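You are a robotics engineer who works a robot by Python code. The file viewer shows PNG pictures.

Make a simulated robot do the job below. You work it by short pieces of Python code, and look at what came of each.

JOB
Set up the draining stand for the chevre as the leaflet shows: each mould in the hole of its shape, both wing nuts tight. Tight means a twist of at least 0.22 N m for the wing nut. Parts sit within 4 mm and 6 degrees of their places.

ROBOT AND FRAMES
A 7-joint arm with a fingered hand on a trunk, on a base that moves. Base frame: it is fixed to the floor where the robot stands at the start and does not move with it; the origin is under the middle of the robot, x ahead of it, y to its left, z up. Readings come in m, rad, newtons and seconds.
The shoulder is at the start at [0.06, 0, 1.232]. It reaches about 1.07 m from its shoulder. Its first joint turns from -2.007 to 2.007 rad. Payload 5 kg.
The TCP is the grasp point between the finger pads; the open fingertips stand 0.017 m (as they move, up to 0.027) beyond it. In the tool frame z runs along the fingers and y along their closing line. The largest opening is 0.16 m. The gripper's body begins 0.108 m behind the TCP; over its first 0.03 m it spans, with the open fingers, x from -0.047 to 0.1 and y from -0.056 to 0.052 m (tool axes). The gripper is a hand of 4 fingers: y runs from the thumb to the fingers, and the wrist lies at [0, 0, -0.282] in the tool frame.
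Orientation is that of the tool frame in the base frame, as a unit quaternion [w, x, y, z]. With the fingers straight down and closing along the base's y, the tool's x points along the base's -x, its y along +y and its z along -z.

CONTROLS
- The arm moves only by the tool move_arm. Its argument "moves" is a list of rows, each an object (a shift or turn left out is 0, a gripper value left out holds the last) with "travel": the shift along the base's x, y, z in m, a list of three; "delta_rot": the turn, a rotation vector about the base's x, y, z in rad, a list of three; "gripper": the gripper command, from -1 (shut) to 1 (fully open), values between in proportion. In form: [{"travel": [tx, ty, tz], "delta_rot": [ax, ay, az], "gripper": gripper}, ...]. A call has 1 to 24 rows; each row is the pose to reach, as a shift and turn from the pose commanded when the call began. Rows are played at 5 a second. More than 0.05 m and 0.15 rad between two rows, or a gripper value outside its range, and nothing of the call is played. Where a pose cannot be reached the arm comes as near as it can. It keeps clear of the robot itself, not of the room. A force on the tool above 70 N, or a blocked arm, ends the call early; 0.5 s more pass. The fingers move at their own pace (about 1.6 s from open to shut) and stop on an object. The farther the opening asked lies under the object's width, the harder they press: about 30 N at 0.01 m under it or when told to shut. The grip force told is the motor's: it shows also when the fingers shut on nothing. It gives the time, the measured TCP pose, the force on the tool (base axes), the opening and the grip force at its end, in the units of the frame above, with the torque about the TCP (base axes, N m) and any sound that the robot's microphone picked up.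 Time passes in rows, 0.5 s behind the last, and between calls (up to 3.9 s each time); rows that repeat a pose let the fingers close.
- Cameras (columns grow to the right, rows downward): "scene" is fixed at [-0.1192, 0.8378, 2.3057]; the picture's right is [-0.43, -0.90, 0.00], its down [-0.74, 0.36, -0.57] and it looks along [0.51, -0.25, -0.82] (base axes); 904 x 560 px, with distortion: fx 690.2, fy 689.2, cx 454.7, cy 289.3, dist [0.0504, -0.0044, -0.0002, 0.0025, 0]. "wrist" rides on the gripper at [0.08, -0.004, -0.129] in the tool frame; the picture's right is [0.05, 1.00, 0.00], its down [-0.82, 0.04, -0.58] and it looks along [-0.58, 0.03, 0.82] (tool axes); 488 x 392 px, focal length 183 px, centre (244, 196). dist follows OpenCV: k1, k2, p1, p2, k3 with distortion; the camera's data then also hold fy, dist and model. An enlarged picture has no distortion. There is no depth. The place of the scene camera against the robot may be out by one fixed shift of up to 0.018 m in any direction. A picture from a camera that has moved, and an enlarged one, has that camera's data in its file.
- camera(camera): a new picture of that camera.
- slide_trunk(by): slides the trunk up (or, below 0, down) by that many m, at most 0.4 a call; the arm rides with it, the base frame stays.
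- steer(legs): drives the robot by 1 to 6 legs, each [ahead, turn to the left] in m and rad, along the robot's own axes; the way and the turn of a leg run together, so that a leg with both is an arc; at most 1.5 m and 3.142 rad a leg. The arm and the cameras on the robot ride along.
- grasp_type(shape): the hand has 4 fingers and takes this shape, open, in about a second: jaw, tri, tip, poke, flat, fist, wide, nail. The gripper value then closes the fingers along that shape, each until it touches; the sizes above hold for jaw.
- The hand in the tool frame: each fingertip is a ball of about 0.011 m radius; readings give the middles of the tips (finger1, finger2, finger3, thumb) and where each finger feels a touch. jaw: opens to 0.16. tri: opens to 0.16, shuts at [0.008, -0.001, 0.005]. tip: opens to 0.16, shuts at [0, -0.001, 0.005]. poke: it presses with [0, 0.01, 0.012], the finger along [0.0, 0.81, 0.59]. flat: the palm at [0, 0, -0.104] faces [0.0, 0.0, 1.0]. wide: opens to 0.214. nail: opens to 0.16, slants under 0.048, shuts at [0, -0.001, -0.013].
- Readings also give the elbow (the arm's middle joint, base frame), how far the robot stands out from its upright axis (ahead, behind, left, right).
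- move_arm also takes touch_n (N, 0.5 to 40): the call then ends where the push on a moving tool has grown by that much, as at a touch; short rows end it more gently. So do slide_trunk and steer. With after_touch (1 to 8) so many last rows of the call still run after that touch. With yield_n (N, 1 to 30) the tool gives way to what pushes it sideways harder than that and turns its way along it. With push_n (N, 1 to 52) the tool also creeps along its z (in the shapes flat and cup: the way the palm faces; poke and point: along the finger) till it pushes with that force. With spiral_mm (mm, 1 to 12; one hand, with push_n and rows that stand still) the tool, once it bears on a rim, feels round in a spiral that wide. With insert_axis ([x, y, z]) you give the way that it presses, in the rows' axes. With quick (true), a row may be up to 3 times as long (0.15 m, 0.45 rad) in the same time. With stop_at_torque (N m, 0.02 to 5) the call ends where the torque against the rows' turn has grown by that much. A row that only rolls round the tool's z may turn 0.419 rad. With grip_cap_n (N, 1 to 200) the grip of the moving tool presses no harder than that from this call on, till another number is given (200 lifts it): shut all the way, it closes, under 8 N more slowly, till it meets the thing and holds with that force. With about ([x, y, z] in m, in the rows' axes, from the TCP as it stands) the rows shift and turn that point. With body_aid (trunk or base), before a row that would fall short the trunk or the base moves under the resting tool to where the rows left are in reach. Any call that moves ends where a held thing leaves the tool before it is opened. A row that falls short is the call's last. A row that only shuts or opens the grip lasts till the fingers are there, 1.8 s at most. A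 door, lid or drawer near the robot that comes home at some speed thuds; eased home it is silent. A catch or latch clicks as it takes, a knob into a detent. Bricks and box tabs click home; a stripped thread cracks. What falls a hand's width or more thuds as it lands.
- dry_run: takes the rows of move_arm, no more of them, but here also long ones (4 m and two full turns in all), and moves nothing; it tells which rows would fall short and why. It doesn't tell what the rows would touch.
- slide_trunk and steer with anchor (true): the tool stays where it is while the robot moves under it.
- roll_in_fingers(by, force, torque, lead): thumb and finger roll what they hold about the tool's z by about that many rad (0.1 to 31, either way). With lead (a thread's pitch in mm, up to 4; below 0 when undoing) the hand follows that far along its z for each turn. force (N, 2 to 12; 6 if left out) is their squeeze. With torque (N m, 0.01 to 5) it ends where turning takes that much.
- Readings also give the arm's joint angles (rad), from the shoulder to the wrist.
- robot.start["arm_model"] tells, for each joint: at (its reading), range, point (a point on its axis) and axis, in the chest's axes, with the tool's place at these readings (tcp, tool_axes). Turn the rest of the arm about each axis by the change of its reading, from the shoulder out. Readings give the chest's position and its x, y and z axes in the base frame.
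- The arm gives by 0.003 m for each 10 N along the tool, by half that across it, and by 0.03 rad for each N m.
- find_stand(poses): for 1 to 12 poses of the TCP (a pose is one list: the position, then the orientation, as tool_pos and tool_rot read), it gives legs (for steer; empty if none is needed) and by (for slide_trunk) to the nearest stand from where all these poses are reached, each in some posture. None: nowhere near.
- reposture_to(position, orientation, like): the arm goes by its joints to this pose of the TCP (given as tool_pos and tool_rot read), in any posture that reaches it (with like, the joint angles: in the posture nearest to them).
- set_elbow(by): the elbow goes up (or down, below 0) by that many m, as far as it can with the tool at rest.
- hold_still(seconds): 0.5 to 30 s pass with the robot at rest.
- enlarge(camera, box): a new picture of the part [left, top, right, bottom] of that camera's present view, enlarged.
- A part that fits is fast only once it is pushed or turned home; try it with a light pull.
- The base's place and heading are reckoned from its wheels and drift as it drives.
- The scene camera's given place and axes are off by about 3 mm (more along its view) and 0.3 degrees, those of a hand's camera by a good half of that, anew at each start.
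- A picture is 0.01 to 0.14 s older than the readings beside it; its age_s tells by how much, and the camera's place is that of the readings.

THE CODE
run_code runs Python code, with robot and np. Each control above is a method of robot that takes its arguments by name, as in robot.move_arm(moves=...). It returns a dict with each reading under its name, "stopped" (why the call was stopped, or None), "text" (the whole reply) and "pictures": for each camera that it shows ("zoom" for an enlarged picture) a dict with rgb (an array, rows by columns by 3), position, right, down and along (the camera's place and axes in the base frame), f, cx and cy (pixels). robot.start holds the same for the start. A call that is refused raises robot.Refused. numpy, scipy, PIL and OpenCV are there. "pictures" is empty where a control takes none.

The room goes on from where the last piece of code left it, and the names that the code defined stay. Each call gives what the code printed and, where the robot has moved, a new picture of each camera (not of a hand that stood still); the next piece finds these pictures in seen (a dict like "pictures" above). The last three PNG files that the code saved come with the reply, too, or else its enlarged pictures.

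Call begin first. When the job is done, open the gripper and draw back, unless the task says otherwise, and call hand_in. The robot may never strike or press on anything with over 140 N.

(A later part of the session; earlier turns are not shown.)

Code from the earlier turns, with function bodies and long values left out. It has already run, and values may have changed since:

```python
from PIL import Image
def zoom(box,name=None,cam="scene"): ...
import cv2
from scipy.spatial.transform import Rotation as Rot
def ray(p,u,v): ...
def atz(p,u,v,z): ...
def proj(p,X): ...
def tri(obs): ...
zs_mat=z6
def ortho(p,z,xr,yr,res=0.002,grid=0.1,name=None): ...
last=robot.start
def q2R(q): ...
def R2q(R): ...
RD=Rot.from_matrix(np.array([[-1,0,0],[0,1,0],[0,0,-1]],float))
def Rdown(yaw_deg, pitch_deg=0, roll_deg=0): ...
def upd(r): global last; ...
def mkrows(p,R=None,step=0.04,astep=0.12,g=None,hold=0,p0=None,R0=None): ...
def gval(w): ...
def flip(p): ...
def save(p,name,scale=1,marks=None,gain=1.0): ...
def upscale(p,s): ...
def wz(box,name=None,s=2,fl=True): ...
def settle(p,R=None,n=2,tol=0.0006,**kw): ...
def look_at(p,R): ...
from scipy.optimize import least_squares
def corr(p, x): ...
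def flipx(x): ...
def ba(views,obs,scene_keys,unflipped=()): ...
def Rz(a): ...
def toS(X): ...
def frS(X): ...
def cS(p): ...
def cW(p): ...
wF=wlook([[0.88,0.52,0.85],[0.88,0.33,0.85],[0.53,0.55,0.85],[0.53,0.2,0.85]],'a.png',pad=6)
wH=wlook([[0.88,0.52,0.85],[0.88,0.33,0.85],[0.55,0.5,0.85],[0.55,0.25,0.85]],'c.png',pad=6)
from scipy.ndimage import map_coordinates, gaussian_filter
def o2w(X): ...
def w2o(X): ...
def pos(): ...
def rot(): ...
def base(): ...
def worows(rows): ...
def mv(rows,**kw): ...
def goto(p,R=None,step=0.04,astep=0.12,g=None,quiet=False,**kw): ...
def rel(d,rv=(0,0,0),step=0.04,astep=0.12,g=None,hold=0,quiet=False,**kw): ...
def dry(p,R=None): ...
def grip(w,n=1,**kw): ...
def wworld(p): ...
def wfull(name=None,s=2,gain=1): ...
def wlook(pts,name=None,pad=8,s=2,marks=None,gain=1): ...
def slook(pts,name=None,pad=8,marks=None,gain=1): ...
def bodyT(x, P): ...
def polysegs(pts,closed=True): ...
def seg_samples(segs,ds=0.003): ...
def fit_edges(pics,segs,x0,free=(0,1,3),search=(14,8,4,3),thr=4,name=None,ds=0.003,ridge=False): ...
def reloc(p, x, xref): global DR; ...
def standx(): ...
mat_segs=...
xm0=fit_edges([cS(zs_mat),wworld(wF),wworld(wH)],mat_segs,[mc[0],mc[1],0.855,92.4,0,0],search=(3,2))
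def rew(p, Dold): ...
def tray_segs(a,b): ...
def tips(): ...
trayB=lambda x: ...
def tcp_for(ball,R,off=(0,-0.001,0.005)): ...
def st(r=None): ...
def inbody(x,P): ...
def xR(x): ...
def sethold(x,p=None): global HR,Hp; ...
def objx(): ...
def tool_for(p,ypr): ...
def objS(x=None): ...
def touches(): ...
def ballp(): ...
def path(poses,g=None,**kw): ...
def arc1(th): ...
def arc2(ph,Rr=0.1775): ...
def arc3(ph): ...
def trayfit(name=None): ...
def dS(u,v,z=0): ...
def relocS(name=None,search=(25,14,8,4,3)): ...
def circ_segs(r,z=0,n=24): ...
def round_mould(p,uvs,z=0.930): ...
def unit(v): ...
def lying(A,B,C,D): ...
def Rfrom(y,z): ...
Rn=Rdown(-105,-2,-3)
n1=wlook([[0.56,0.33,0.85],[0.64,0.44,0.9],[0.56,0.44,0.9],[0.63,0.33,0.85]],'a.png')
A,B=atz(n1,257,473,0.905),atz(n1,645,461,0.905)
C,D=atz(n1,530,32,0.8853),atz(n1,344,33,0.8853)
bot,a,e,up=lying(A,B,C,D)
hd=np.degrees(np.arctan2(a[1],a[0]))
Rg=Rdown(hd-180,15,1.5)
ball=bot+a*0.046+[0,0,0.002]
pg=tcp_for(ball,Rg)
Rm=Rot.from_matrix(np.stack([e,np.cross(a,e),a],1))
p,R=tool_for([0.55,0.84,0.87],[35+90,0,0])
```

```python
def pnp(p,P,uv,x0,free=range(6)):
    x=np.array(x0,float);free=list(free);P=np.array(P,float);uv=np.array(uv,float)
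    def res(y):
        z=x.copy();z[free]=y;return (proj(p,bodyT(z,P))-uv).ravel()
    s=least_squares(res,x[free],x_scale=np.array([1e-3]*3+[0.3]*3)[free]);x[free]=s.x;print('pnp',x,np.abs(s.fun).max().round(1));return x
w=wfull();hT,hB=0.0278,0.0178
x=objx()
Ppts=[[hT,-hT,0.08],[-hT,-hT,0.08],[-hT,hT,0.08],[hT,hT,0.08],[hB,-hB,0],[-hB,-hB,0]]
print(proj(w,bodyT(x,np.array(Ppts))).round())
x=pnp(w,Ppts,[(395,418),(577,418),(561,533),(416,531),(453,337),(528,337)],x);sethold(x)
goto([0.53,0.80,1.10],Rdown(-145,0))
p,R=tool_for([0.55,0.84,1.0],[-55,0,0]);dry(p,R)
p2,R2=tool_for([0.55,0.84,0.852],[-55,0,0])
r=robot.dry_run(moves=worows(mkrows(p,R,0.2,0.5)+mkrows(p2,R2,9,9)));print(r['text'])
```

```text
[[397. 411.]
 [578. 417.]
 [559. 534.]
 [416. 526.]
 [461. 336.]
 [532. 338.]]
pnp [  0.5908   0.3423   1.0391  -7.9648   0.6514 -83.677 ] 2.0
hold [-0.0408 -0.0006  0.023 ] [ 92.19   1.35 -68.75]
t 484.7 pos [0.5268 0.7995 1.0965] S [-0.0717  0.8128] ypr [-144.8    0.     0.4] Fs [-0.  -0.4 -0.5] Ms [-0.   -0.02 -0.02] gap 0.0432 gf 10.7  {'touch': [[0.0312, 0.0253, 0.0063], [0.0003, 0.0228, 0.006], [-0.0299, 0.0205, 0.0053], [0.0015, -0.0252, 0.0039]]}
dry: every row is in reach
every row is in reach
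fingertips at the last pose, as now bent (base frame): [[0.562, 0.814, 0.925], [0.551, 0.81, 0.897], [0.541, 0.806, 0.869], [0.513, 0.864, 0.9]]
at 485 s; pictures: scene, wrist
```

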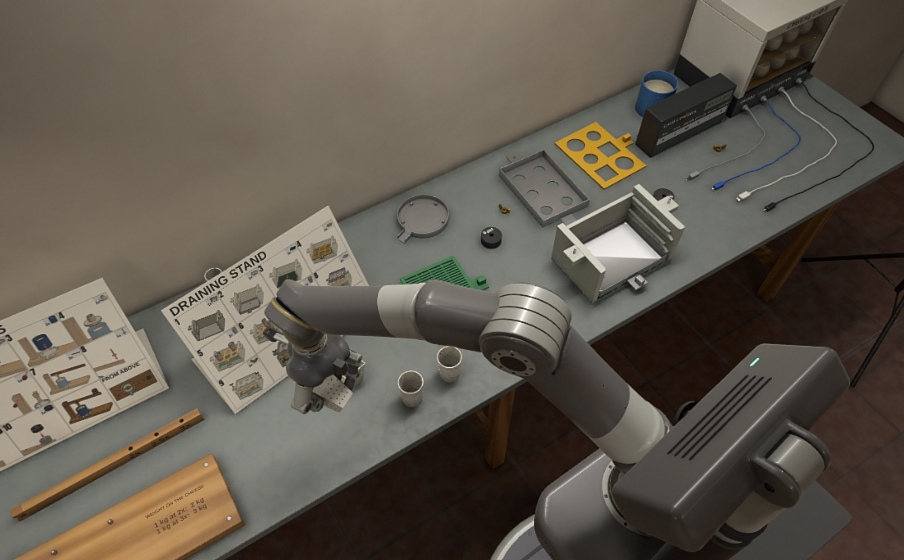

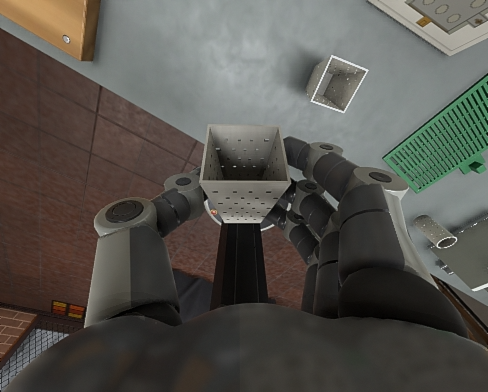

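```python
p,R=tool_for([0.55,0.88,1.0],[-55,0,0]);goto(p,R,step=0.02,astep=0.08);print(last['elbow'],last['joint angles'])
p,R=tool_for([0.55,0.88,0.865],[-55,0,0]);goto(p,R,step=0.01,touch_n=4);settle(p,R);print(last['elbow'],objx())
r=rel([0,0,-0.018],step=0.001,touch_n=1.5);print(objx())
wfull('a.png',gain=1.2);
```

```text
t 488.3 pos [0.547  0.8747 1.0495] S [-0.0433  0.8854] ypr [-150.6   68.8   -4.5] Fs [ 0.  -0.7 -0.2] Ms [ 0.04 -0.02  0.05] gap 0.0431 gf 10.0  {'touch': [[0.031, 0.025, 0.0054], [0.0011, 0.0234, 0.0066], [-0.0294, 0.0191, 0.0047], [0.0021, -0.0249, 0.0039]]}
[0.0589, 0.6892, 1.4529] [-1.55, 0.894, -0.829, 2.175, 0.48, -0.834, 2.384]
t 494.2 pos [0.5468 0.8748 0.9103] S [-0.0435  0.8855] ypr [-150.9   68.9   -4.1] Fs [-0.1 -0.1  0.4] Ms [ 0.    0.01 -0.01] gap 0.0434 gf 9.7  {'touch': [[0.0313, 0.0251, 0.0052], [0.0007, 0.0219, 0.0066], [-0.0308, 0.02, 0.0057], [0.0021, -0.025, 0.0035]]}
t 495.5 pos [0.5465 0.8753 0.9108] S [-0.0439  0.8859] ypr [-150.9   68.8   -4.2] Fs [1.5 0.3 0.2] Ms [0.02 0.04 0.  ] gap 0.0436 gf 10.3  {'touch': [[0.0316, 0.025, 0.0051], [0.0013, 0.0223, 0.0057], [-0.0298, 0.0194, 0.0048], [0.0017, -0.0246, 0.0043]]}
[0.0733, 0.7437, 1.3321] [  0.5511   0.8805   0.8645 -54.9245  -0.0351   0.0879]
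t 499.8 pos [0.5449 0.8768 0.8954] S [-0.0453  0.8876] ypr [-151.3   68.5   -4.6] Fs [-0.1 -1.1  1.6] Ms [-0.02  0.02  0.  ] gap 0.0441 gf 9.8 STOP: stopped in row 18: the force on the tool changed by as much as was asked; the commanded pose now lies on the row's line, as far along as the tool got {'touch': [[0.031, 0.0259, 0.0047], [0.0015, 0.0218, 0.0063], [-0.0298, 0.0196, 0.0051], [0.0016, -0.0249, 0.0031]], 'stopped in row 18': "the force on the tool changed by as much as was asked; the commanded pose now lies on the row's line, as far along as the tool got"}
[  0.5493   0.8819   0.8491 -55.0286   0.1281  -0.1944]
at 500 s; pictures: scene, wrist, a.png
```

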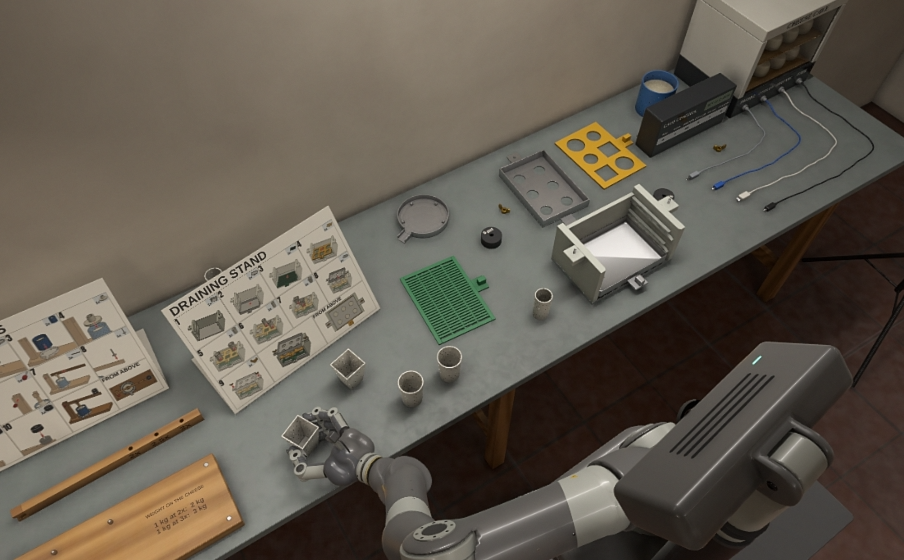

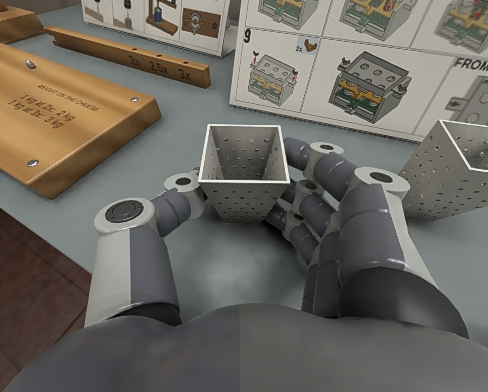

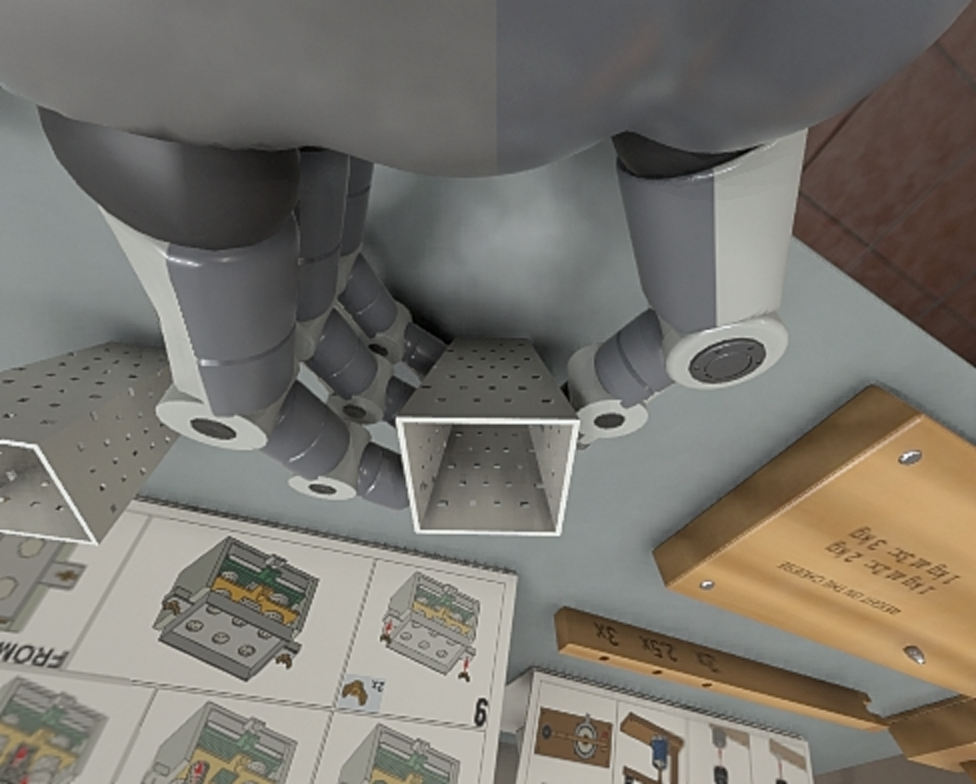

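```python
grip(0.06);grip(0.088)
rel(-0.06*rot().apply([0,0,1])+[0,0,0.01],step=0.01);rel([0,0,0.13],step=0.02)
goto([0.53,0.80,1.10],Rdown(-145,0),astep=0.1)
upd(robot.grasp_type(shape='wide'))
goto([0.53,0.78,1.12],Rdown(-60,0),quiet=True)
look_at([0.60,0.76,1.10],Rdown(16,15))
lf=[[0.689,0.999,0.855],[0.809,0.598,0.855],[0.84,1.04,1.06],[0.96,0.64,1.06]]
L1=wlook(lf,'a.png',pad=2,gain=1.2)
```

```text
t 501.1 pos [0.5449 0.8769 0.8951] S [-0.0453  0.8877] ypr [-151.4   68.5   -4.5] Fs [ 0.  -0.3  0.6] Ms [-0.04  0.01  0.01] gap 0.0591 gf 0.0  
t 502.1 pos [0.5449 0.8769 0.8952] S [-0.0453  0.8877] ypr [-151.4   68.5   -4.5] Fs [-0.  -0.3 -0.4] Ms [-0.02  0.01  0.01] gap 0.087 gf 0.1  
t 503.9 pos [0.4966 0.8449 0.9277] S [-0.0967  0.8612] ypr [-151.8   68.3   -4.8] Fs [-0.2  0.6 -0.1] Ms [-0.   -0.02  0.01] gap 0.0872 gf 0.1  
t 505.6 pos [0.4974 0.8442 1.057 ] S [-0.096   0.8604] ypr [-151.5   68.3   -4.6] Fs [-1.3  0.2  0. ] Ms [ 0.02 -0.   -0.01] gap 0.0872 gf 0.0  
t 508.5 pos [0.5298 0.7982 1.0985] S [-0.0689  0.8111] ypr [-145.1    0.1    0. ] Fs [-0.2 -0.2  1. ] Ms [-0.01  0.02  0.03] gap 0.0872 gf 0.0  
t 515.9 pos [0.6003 0.7604 1.1015] S [-0.0029  0.7658] ypr [ 15.6 -15.   -0.3] Fs [ 0.1  0.1 -0.1] Ms [0. 0. 0.] gap 0.2133 gf 0.1
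at 516 s; pictures: scene, wrist, a.png
```

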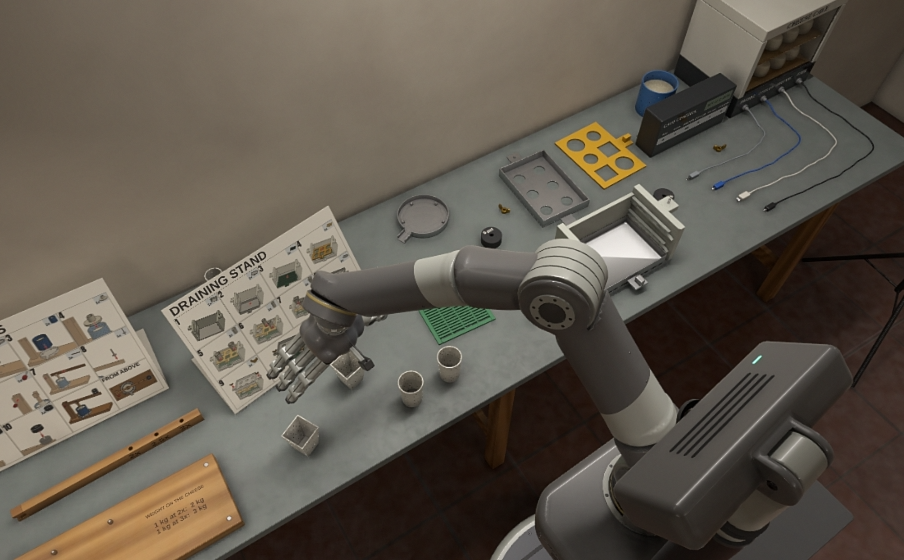

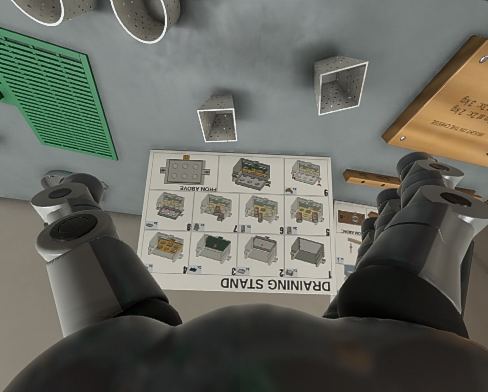

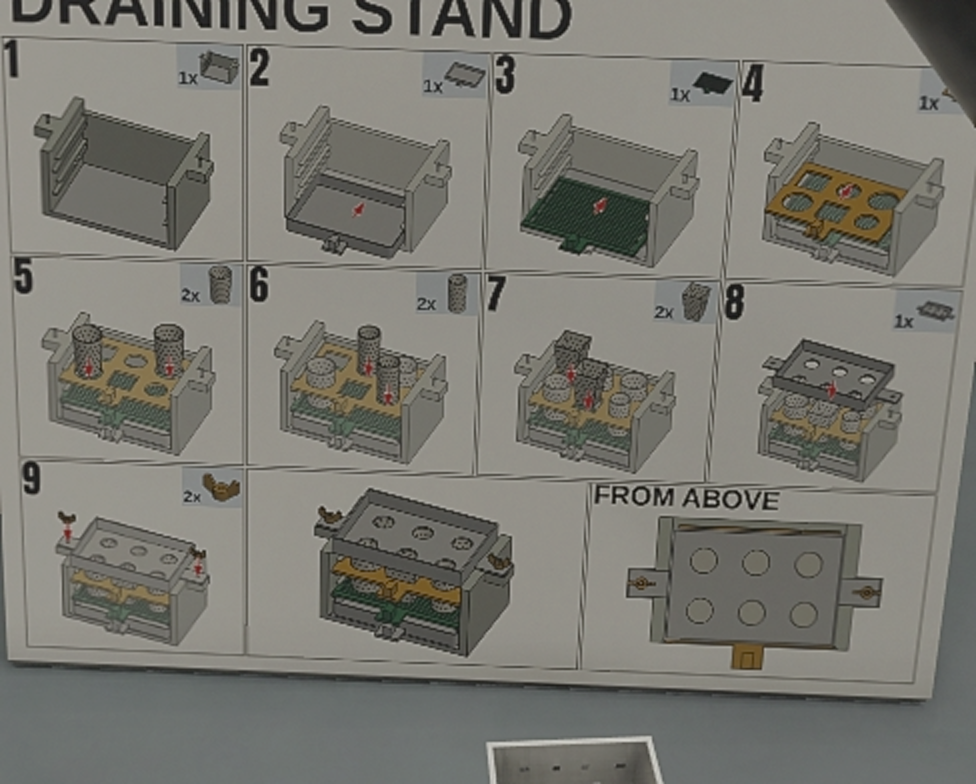

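```python
goto([0.60,0.50,1.12],Rdown(-60,0),quiet=True)
goto([0.70,0.40,1.10],Rdown(-150,0),quiet=True)
upd(robot.grasp_type(shape='tip'));grip(0.06)
look_at([0.768,0.336,0.97],Rdown(-178,0));print(last['joint angles'])
matB=lambda x: bodyT(x,np.array([[0.079,0.11,0],[0.079,-0.11,0],[-0.079,0.11,0],[-0.079,-0.11,0],[-0.115,0,0]]))
w=wlook(matB(xm0),pad=5)
xm=fit_edges([w],mat_segs,xm0,search=(10,6,4,3),name='a.png')
hb=bodyT(xm,np.array([[-0.089,0.007,0.018],[-0.089,-0.007,0.018],[-0.111,0.007,0.018],[-0.111,-0.007,0.018],[-0.114,0.02,0],[-0.114,-0.02,0]]))
w2=wlook(hb,'b.png',pad=15,marks=hb,gain=1.3)
```

```text
t 525.4 pos [0.698  0.3991 1.1022] S [0.0546 0.396 ] ypr [-149.8    0.    -0.1] Fs [ 0.1 -0.1  0.1] Ms [-0.01  0.01  0.01] gap 0.0588 gf 0.1  
t 527.6 pos [0.7689 0.3363 0.9682] S [0.1183 0.3259] ypr [-178.1   -0.1   -0. ] Fs [-0.1 -0.4  0.1] Ms [ 0.02 -0.    0.01] gap 0.0605 gf 0.2  
[0.026, 0.942, -0.33, 1.253, -0.003, 1.171, 0.977]
fit [ 0.7654  0.4357  0.855  91.9538  0.      0.    ] n 209 of 235 inl 185 med 0.12
at 528 s; pictures: scene, wrist, a.png, b.png
```

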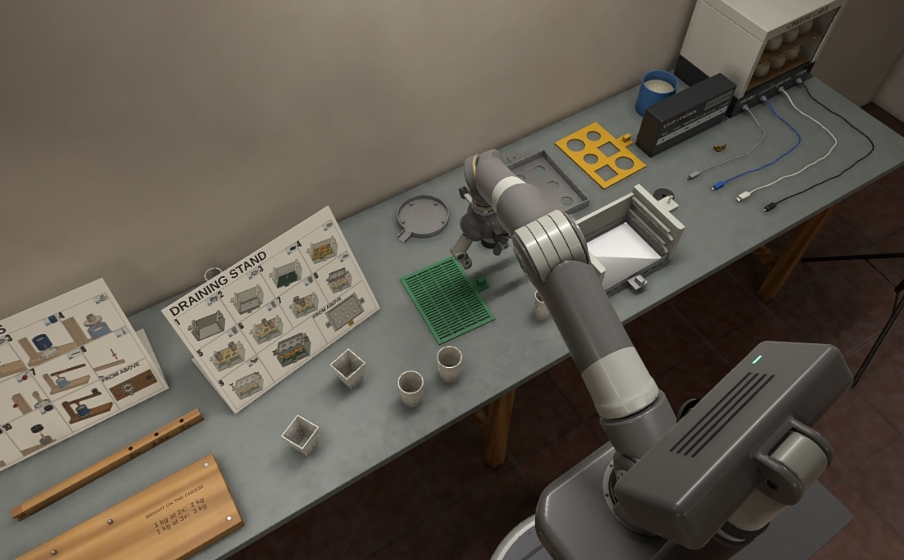

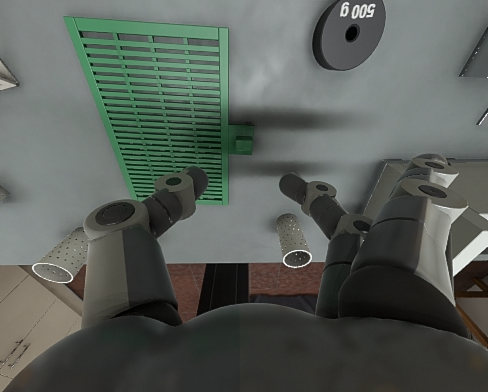

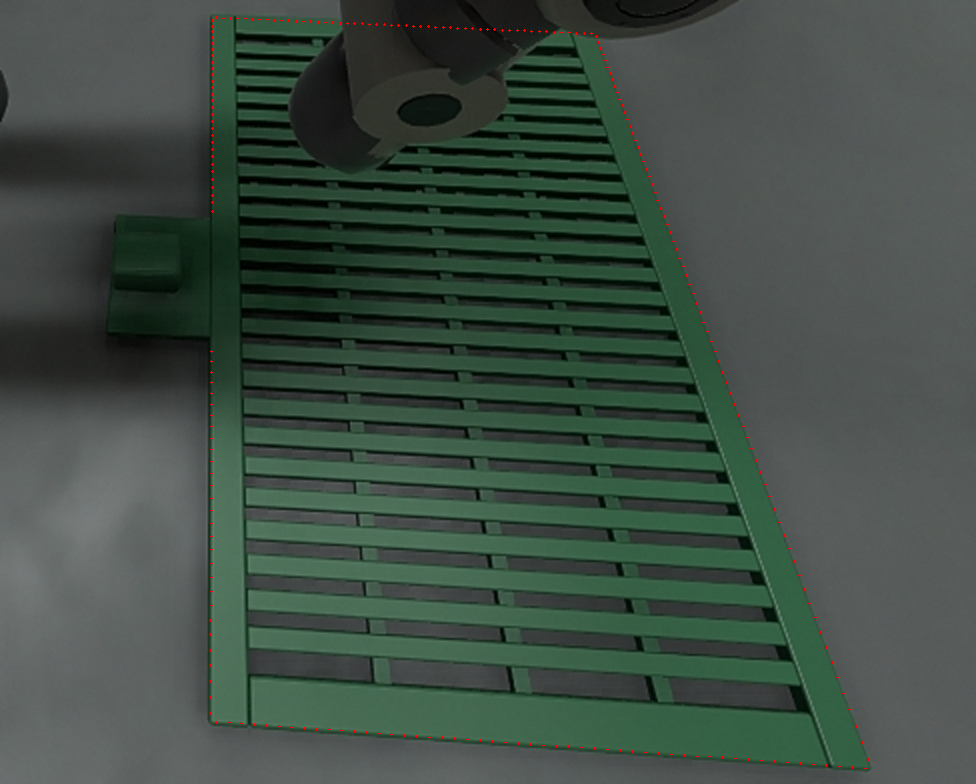

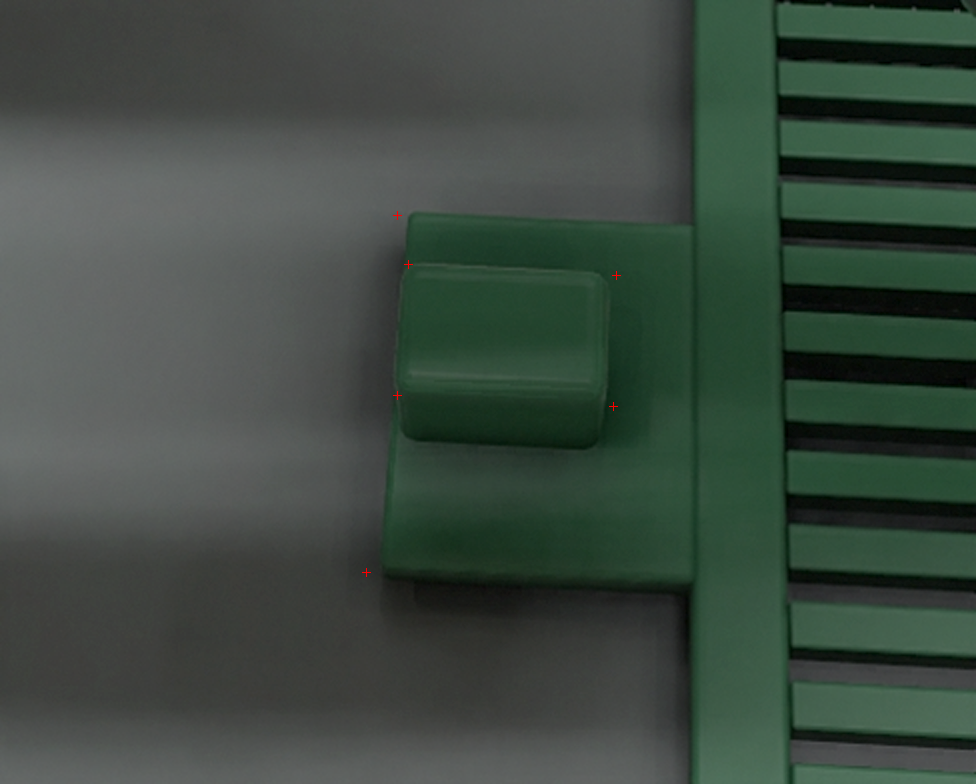

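```python
def pinch_handle(x,ztop,gap=0.032):
    Rg=Rdown(x[3]+90);h=bodyT(x,np.array([-0.1005,0,0]));h[2]=ztop+0.013
    pg=tcp_for(h,Rg,(0,-0.001,0.004))
    grip(gap)
    goto(pg+[0,0,0.03],Rg,step=0.02,quiet=True);settle(pg+[0,0,0.03],Rg)
    goto(pg+[0,0,0.004],Rg,step=0.004,touch_n=2,quiet=True);settle(pg+[0,0,0.004],Rg)
    print(inbody(x,tips()[[1,3]]))
    r=rel([0,0,-0.008],step=0.0005,touch_n=1.2);print(inbody(x,tips()[[1,3]]),touches())
    return pg,Rg
pg,Rg=pinch_handle(xm,0.855)
w2=wlook(hb,'b.png',pad=25,gain=1.5)
```

```text
t 529.3 pos [0.7688 0.3362 0.9683] S [0.1182 0.3258] ypr [-178.1   -0.1   -0. ] Fs [-0.   0.   0.1] Ms [-0.03  0.01 -0.02] gap 0.0308 gf 0.0  
t 531.5 pos [0.7697 0.335  0.903 ] S [0.1189 0.3245] ypr [-178.1   -0.1   -0. ] Fs [-0.1 -0.4 -1.3] Ms [0.01 0.04 0.03] gap 0.0308 gf 0.0  
t 534.2 pos [0.7686 0.3344 0.8754] S [0.1177 0.3241] ypr [-178.1   -0.3    0.1] Fs [-0.9  0.3  0.4] Ms [-0.   -0.01 -0.03] gap 0.0308 gf 0.1  
[[-0.127  -0.0001  0.0147]
 [-0.073   0.0007  0.016 ]]
t 535.4 pos [0.7701 0.3335 0.8748] S [0.1191 0.323 ] ypr [-178.2    0.2   -0.1] Fs [0.3 0.5 1.5] Ms [0.   0.   0.01] gap 0.0308 gf 0.1 STOP: stopped in row 3: the force on the tool changed by as much as was asked; the commanded pose now lies on the row's line, as far along as the tool got {'touch': [None, None, None, [-0.0085, -0.0321, 0.0187]], 'stopped in row 3': "the force on the tool changed by as much as was asked; the commanded pose now lies on the row's line, as far along as the tool got"}
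[[-0.1279 -0.0016  0.0141]
 [-0.0739 -0.0008  0.0156]] [None, None, None, [0.7607, 0.3654, 0.8561]]
at 535 s; pictures: scene, wrist, b.png
```

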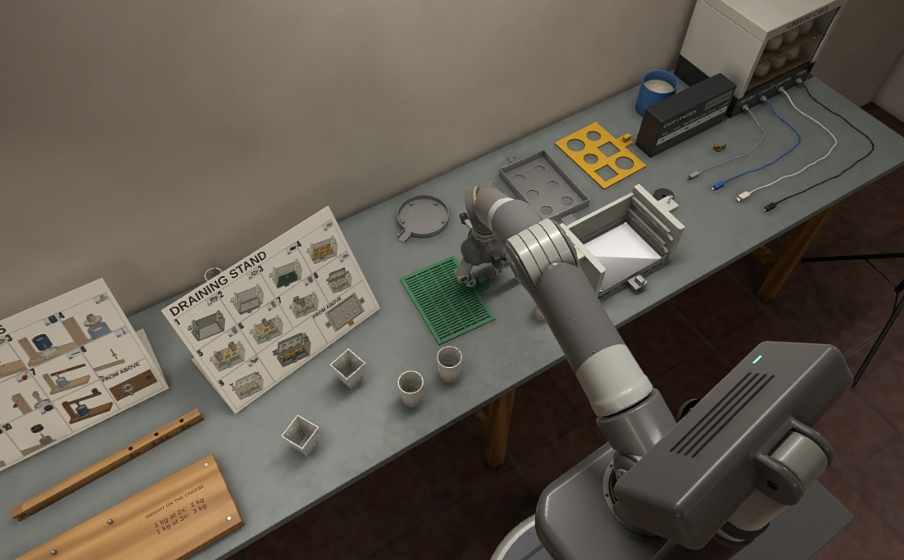

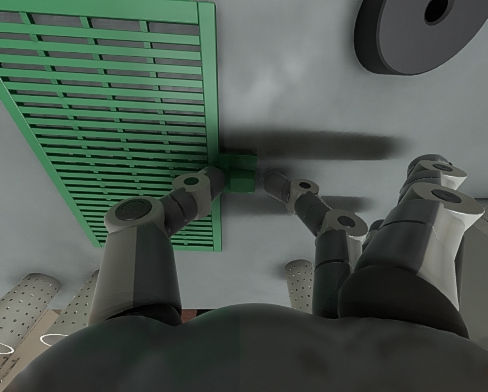

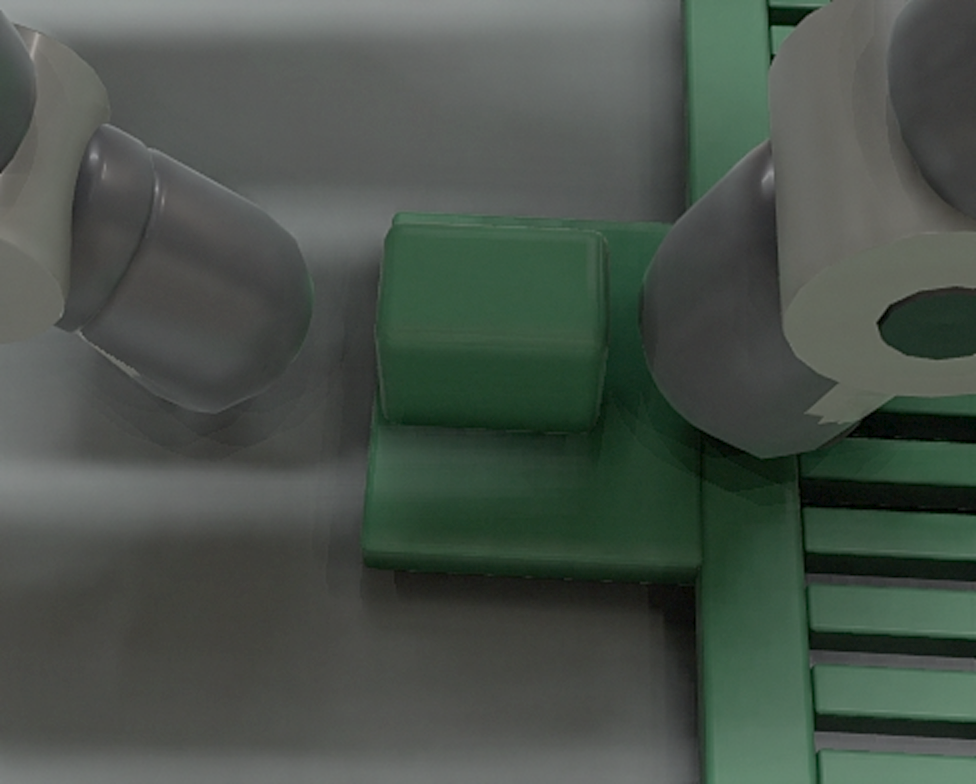

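```python
rel([0,0,0.03],step=0.005,quiet=True);rel([0,0,0.15],quiet=True)
goto([0.74,0.36,1.06],Rdown(-90),quiet=True);goto([0.768,0.336,1.0],Rdown(2,0,5),quiet=True)
def pinch_handle(x,ztop,gap=0.030,roll=5):
    Rg=Rdown(x[3]-90,0,roll);h=bodyT(x,np.array([-0.1005,0,0]));h[2]=ztop+0.0115
    pg=tcp_for(h,Rg,(0,-0.001,0.005))
    grip(gap)
    goto(pg+[0,0,0.03],Rg,step=0.02,quiet=True);settle(pg+[0,0,0.03],Rg)
    goto(pg+[0,0,0.005],Rg,step=0.004,touch_n=2,quiet=True);settle(pg+[0,0,0.005],Rg)
    print(inbody(x,tips()[[1,3]]))
    r=rel([0,0,-0.008],step=0.0005,touch_n=1.2);print(inbody(x,tips()[[1,3]]),touches())
    return pg,Rg
grip(0.07);look_at([0.768,0.336,0.97],Rdown(2,0,5))
w=wlook(matB(xm),pad=5)
xm=fit_edges([w],mat_segs,xm,search=(10,6,4,3),name='a.png')
pg,Rg=pinch_handle(xm,0.855)
w2=wlook(hb,'b.png',pad=25,gain=1.5)
```

```text
t 545.4 pos [0.7689 0.337  0.9975] S [0.1183 0.3266] ypr [ 1.9 -0.2  5. ] Fs [ 0.1  0.1 -0. ] Ms [-0.03 -0.06 -0.06] gap 0.0689 gf 0.0  
t 546.6 pos [0.767  0.3376 0.9722] S [0.1165 0.3273] ypr [ 1.9 -0.2  5. ] Fs [0.  0.3 0. ] Ms [ 0.01  0.01 -0.04] gap 0.0691 gf 0.0  
fit [ 0.7645  0.4357  0.855  92.1385  0.      0.    ] n 210 of 235 inl 147 med 0.65
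t 548.1 pos [0.767  0.3376 0.9722] S [0.1165 0.3273] ypr [ 1.9 -0.2  5. ] Fs [-0.   0.1 -0.1] Ms [ 0.    0.   -0.03] gap 0.0295 gf 0.0  
t 550.6 pos [0.7701 0.337  0.9011] S [0.1195 0.3265] ypr [2.4 0.2 5.2] Fs [ 0.6 -0.3  0.7] Ms [-0.03 -0.01 -0.03] gap 0.0303 gf 0.2  
t 553.8 pos [0.768  0.3344 0.8774] S [0.1171 0.324 ] ypr [ 1.9 -0.3  5. ] Fs [-0.2 -0.5 -0.6] Ms [0.03 0.03 0.  ] gap 0.0303 gf 0.1  
[[-0.0753 -0.0007  0.0183]
 [-0.1287  0.0005  0.0159]]
t 556.4 pos [0.7679 0.3356 0.873 ] S [0.1172 0.3253] ypr [ 2.  -0.3  5. ] Fs [-0.3  0.2  0.6] Ms [-0.02 -0.02  0.  ] gap 0.0306 gf 0.0 STOP: stopped in row 10: the force on the tool changed by as much as was asked; the commanded pose now lies on the row's line, as far along as the tool got {'stopped in row 10': "the force on the tool changed by as much as was asked; the commanded pose now lies on the row's line, as far along as the tool got"}
[[-0.0741 -0.0006  0.0139]
 [-0.1275  0.0005  0.0115]] []
at 556 s; pictures: scene, wrist, a.png, b.png
```

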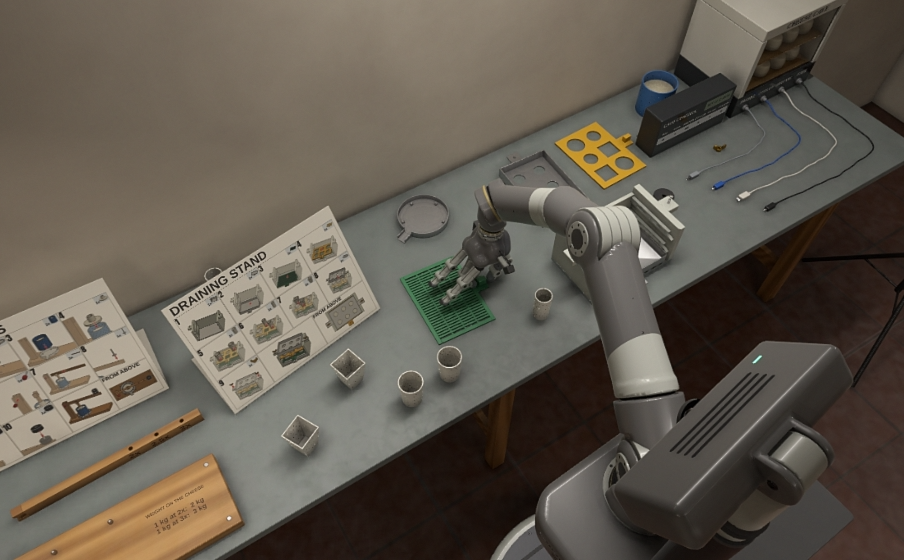

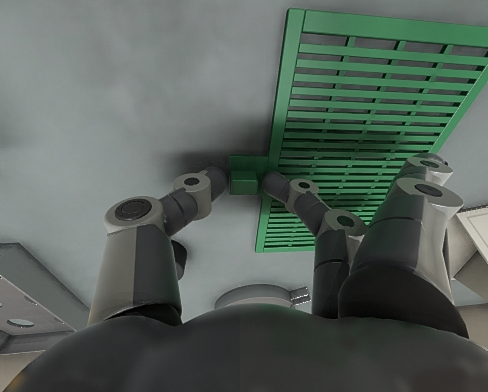

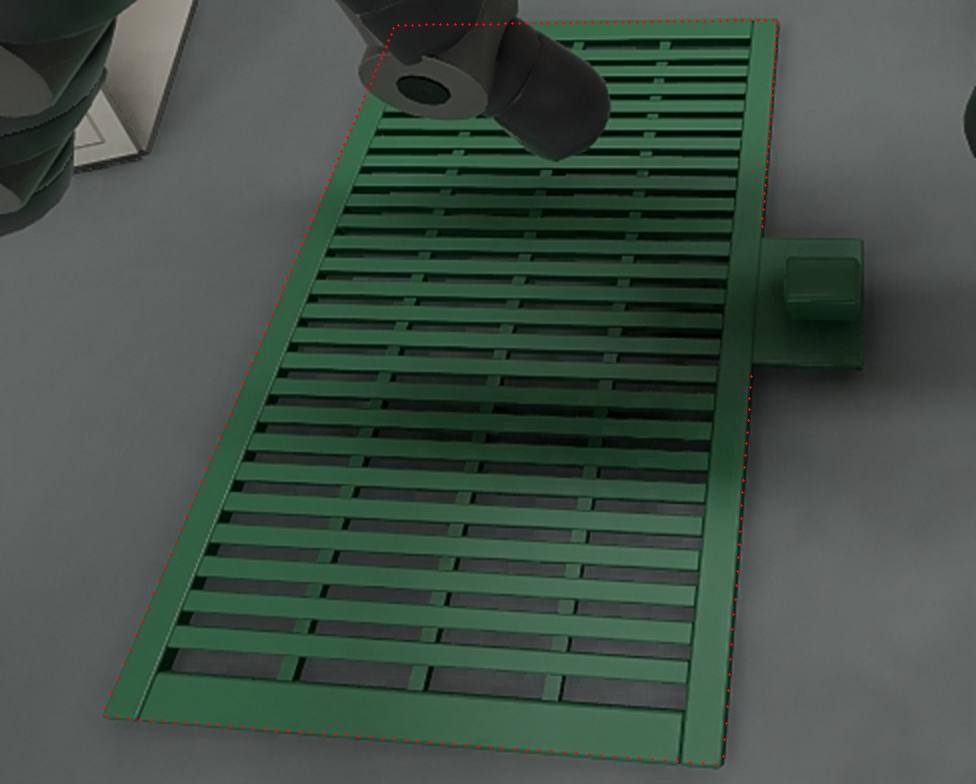

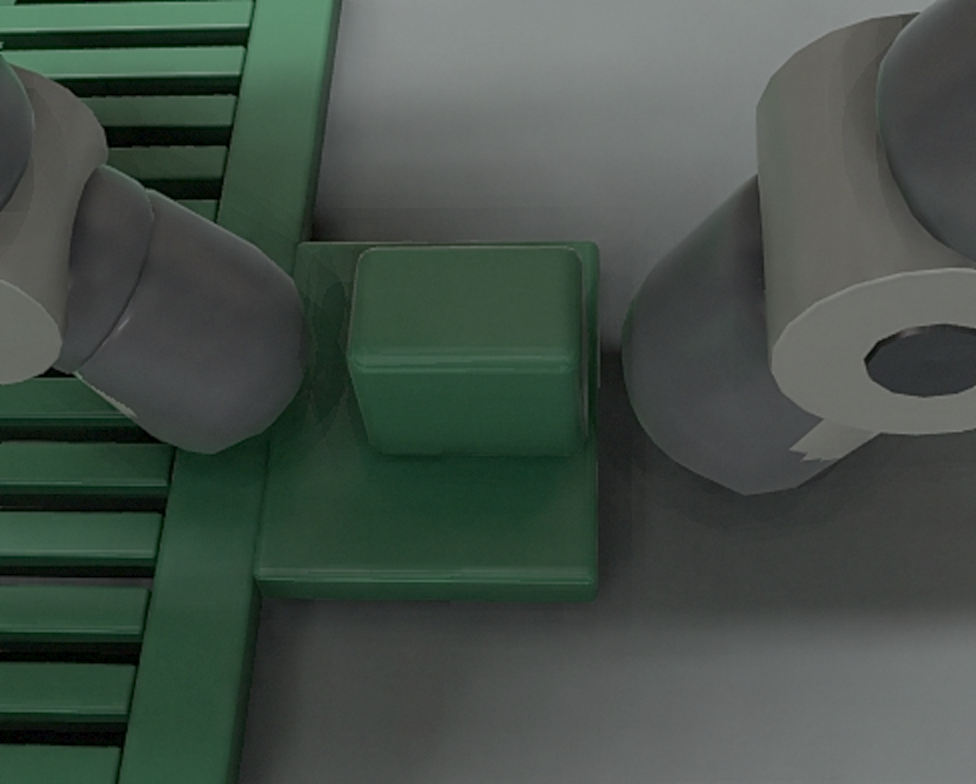

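```python
grip(0.022,grip_cap_n=200);grip(0.0,n=3);print(inbody(xm,tips()),touches())
mat_full=mat_segs+polysegs([[-0.079,0.02,0],[-0.1125,0.02,0],[-0.1125,-0.02,0],[-0.079,-0.02,0]],False)
w=wfull();x=fit_edges([w],mat_segs,xm,search=(6,4,3));sethold(x)
rel([0,0,0.025],step=0.003,hold=4);print(last['fingertips'])
w=wfull('a.png',gain=1.3);s=slook(matB(objx()),'b.png',marks=matB(objx()),pad=10)
```

```text
t 557.5 pos [0.7679 0.3354 0.8734] S [0.1172 0.3251] ypr [ 2.  -0.3  5. ] Fs [-0.1 -0.2  0.6] Ms [-0.01  0.01 -0.01] gap 0.0224 gf 4.9  {'touch': [None, [-0.0002, 0.0102, 0.0046], None, [0.0006, -0.0122, 0.0049]]}
t 558.8 pos [0.7679 0.3356 0.8727] S [0.1172 0.3253] ypr [ 2.  -0.3  5. ] Fs [-0.1 -0.2  0.2] Ms [-0.02  0.    0.  ] gap 0.0218 gf 30.0  {'touch': [None, [0.0001, 0.0096, 0.0045], None, [0.0004, -0.0119, 0.0046]]}
[[-0.0052  0.0305  0.0222]
 [-0.0829  0.0002  0.0144]
 [-0.0037 -0.0295  0.0227]
 [-0.1208  0.0004  0.0129]] [None, [0.7675, 0.3455, 0.8691], None, [0.7679, 0.3241, 0.8671]]
fit [ 0.7633  0.4349  0.855  91.6005  0.      0.    ] n 157 of 235 inl 112 med 0.82
hold [0.0013 0.0975 0.0264] [89.61  5.04  0.3 ]
t 561.5 pos [0.7692 0.3356 0.8977] S [0.1185 0.3252] ypr [ 2.  -0.3  4.6] Fs [-0.   0.1 -1. ] Ms [-0.14  0.04 -0.01] gap 0.0212 gf 30.0  {'touch': [None, [-0.0002, 0.0102, 0.0042], None, [0.0006, -0.011, 0.0045]]}
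[[0.0304, 0.095, 0.0037], [-0.0003, 0.0178, 0.005], [-0.0294, 0.0956, 0.0054], [-0.0002, -0.0204, 0.0026]]
at 562 s; pictures: scene, wrist, a.png, b.png
```

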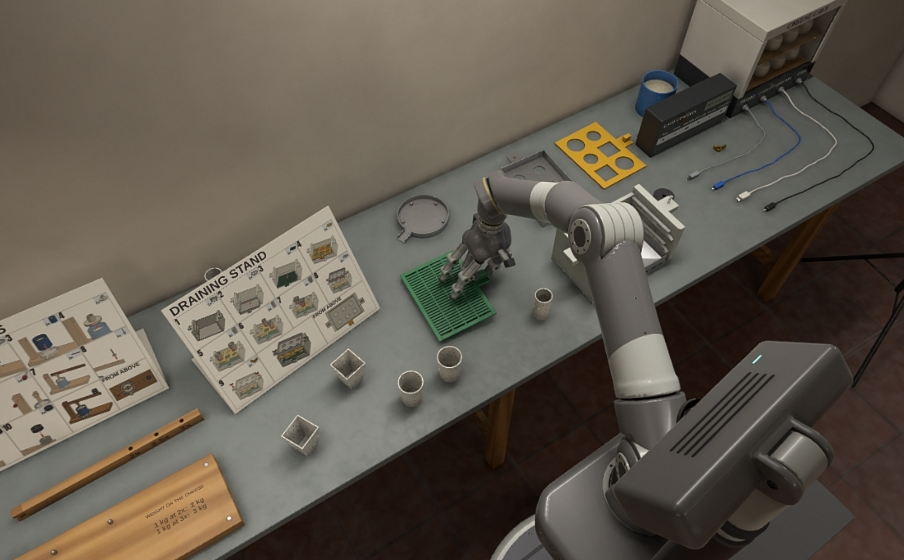

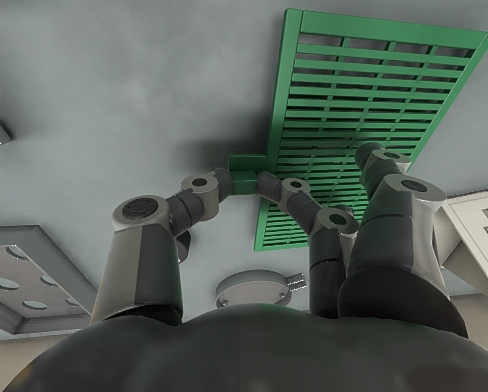

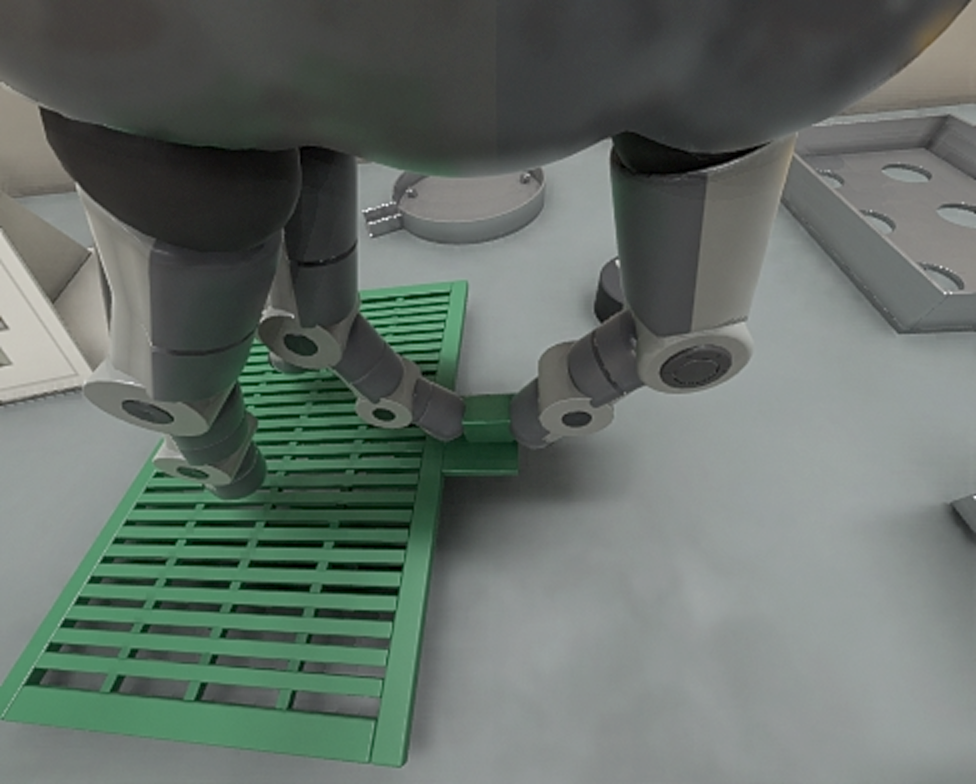

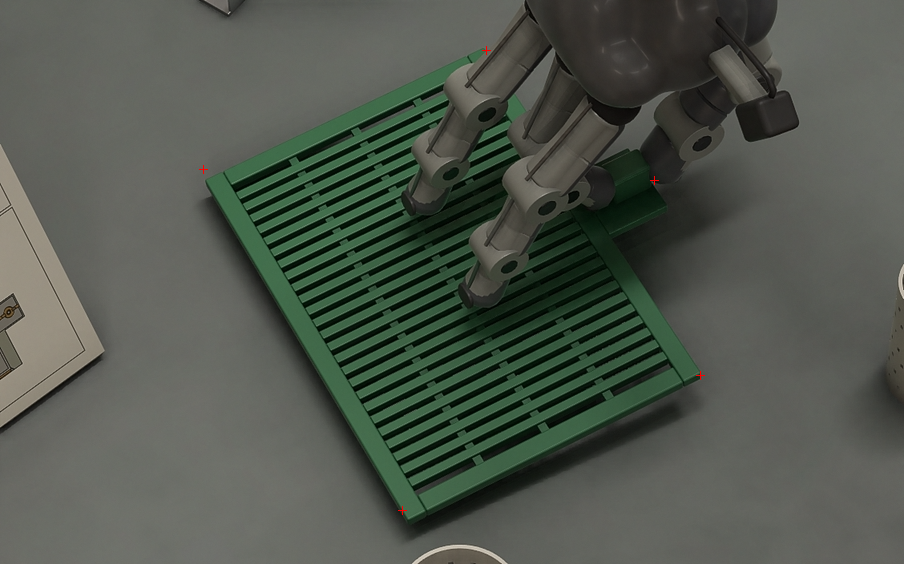

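```python
def colmask(p,kind):
    im=p['rgb'].astype(float)+1;r,g,b=im[...,0],im[...,1],im[...,2];s=r+g+b+30
    return ((2*g-r-b)/s if kind=='green' else (r+g-2*b)/s)
def fit_plate(pics,x0,kind='green',free=range(6),search=(25,12,6,4),name=None,th=0.005,a=0.079,b=0.110):
    x=np.array(x0,float);free=list(free)
    ims=[gaussian_filter(np.clip(colmask(p,kind),0.02,0.2 if kind=='green' else 0.45),1.0) for p in pics]
    sides=[([a,-b],[a,b],[1,0]),([-a,-b],[-a,-0.025],[-1,0]),([-a,0.025],[-a,b],[-1,0]),([-a,b],[a,b],[0,1]),([-a,-b],[a,-b],[0,-1])]
    for S in search:
        data=[]
        for p,im in zip(pics,ims):
            cb=inbody(x,p['position']);P=[];N=[];T=[]
            for A,B,n in sides:
                z=-th if (cb[:2]-np.array(A))@np.array(n)>0 else 0
                q,t=seg_samples([(A+[z],B+[z])],0.002);q=q[2:-2];t=t[2:-2];P+=list(q);T+=list(t);N+=[n+[0]]*len(q)
            P,N,T=np.array(P),np.array(N,float),np.array(T)
            uv=proj(p,bodyT(x,P));t=proj(p,bodyT(x,P+T*1e-3))-uv;t/=np.linalg.norm(t,axis=1)[:,None];n=np.stack([-t[:,1],t[:,0]],1)
            n*=np.sign(((proj(p,bodyT(x,P+N*1e-3))-uv)*n).sum(1))[:,None]
            o=np.arange(-S-3,S+3.01,0.5);Q=uv[:,None]+n[:,None]*o[None,:,None]-0.5
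            prof=map_coordinates(im,[Q[...,1],Q[...,0]],order=1,mode='nearest');lv=0.11 if kind=='green' else 0.235
            ins=prof>lv;h,w=im.shape;ok=np.zeros(len(P),bool);off=np.zeros(len(P))
            for i in range(len(P)):
                k=np.where(ins[i])[0]
                if len(k)<5 or k[-1]>=len(o)-4 or not(3<uv[i,0]<w-3 and 3<uv[i,1]<h-3):continue
                k=k[-1];ok[i]=ins[i,max(0,k-4):k].all();off[i]=o[k]+0.5*(prof[i,k]-lv)/(prof[i,k]-prof[i,k+1])
            data.append((p,P[ok],(uv+n*off[:,None])[ok],n[ok]))
        def res(y):
            z=x.copy();z[free]=y
            return np.concatenate([((proj(p,bodyT(z,P))-q)*n).sum(1) for p,P,q,n in data if len(P)])
        s=least_squares(res,x[free],loss='cauchy',f_scale=max(0.8,S/5),x_scale=np.array([1e-3]*3+[0.3]*3)[free]);x[free]=s.x
    r=res(x[free]);print('plate',np.round(x,4),'n',[len(d[1]) for d in data],'inl',int((abs(r)<1.5).sum()),'med',round(float(np.median(abs(r))),2))
    if name:
        for (p,P,q,n),nm in zip(data,name if isinstance(name,(list,tuple)) else [name]):
            if nm is None: continue
            im=p['rgb'].copy()
            for u,v in proj(p,bodyT(x,P)): cv2.circle(im,(int(round(u-0.5)),int(round(v-0.5))),1,(255,0,0),-1)
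            Image.fromarray(im).save(nm)
    return x
fit_plate([wworld(wF),wworld(wH),cS(zs_mat)],xm0)
w=wlook(matB(objx()),pad=5)
xa=fit_plate([w],objx());xb=fit_plate([w,s],xa,name=['a.png','b.png']);sethold(xa)
upd(robot.hold_still(seconds=10));st();w=wlook(matB(objx()),pad=5);xa=fit_plate([w],objx());sethold(xa)
```

```text
plate [ 0.7652  0.4373  0.8615 93.2369 -1.3829 -4.688 ] n [131, 199, 254] inl 435 med 0.45
plate [ 0.7655  0.4342  0.8745 92.0085  4.9489  0.1225] n [237] inl 229 med 0.22
plate [ 0.7653  0.4342  0.8743 91.9504  4.5136 -0.3957] n [239, 297] inl 483 med 0.44
hold [0.0004 0.0964 0.031 ] [90.05  9.53  0.45]
t 571.5 pos [0.7692 0.3356 0.8976] S [0.1185 0.3252] ypr [ 2.  -0.3  4.6] Fs [-0.  -0.1 -1.6] Ms [-0.14  0.04  0.03] gap 0.0203 gf 30.3  {'touch': [None, [-0.0007, 0.0113, 0.0045], None, [-0.0001, -0.0113, 0.0039]]}
plate [ 0.7655  0.4345  0.8759 92.0152  3.937   0.1155] n [236] inl 228 med 0.22
hold [0.0003 0.0969 0.0295] [90.05  8.52  0.45]
at 572 s; pictures: scene, wrist, a.png, b.png
```

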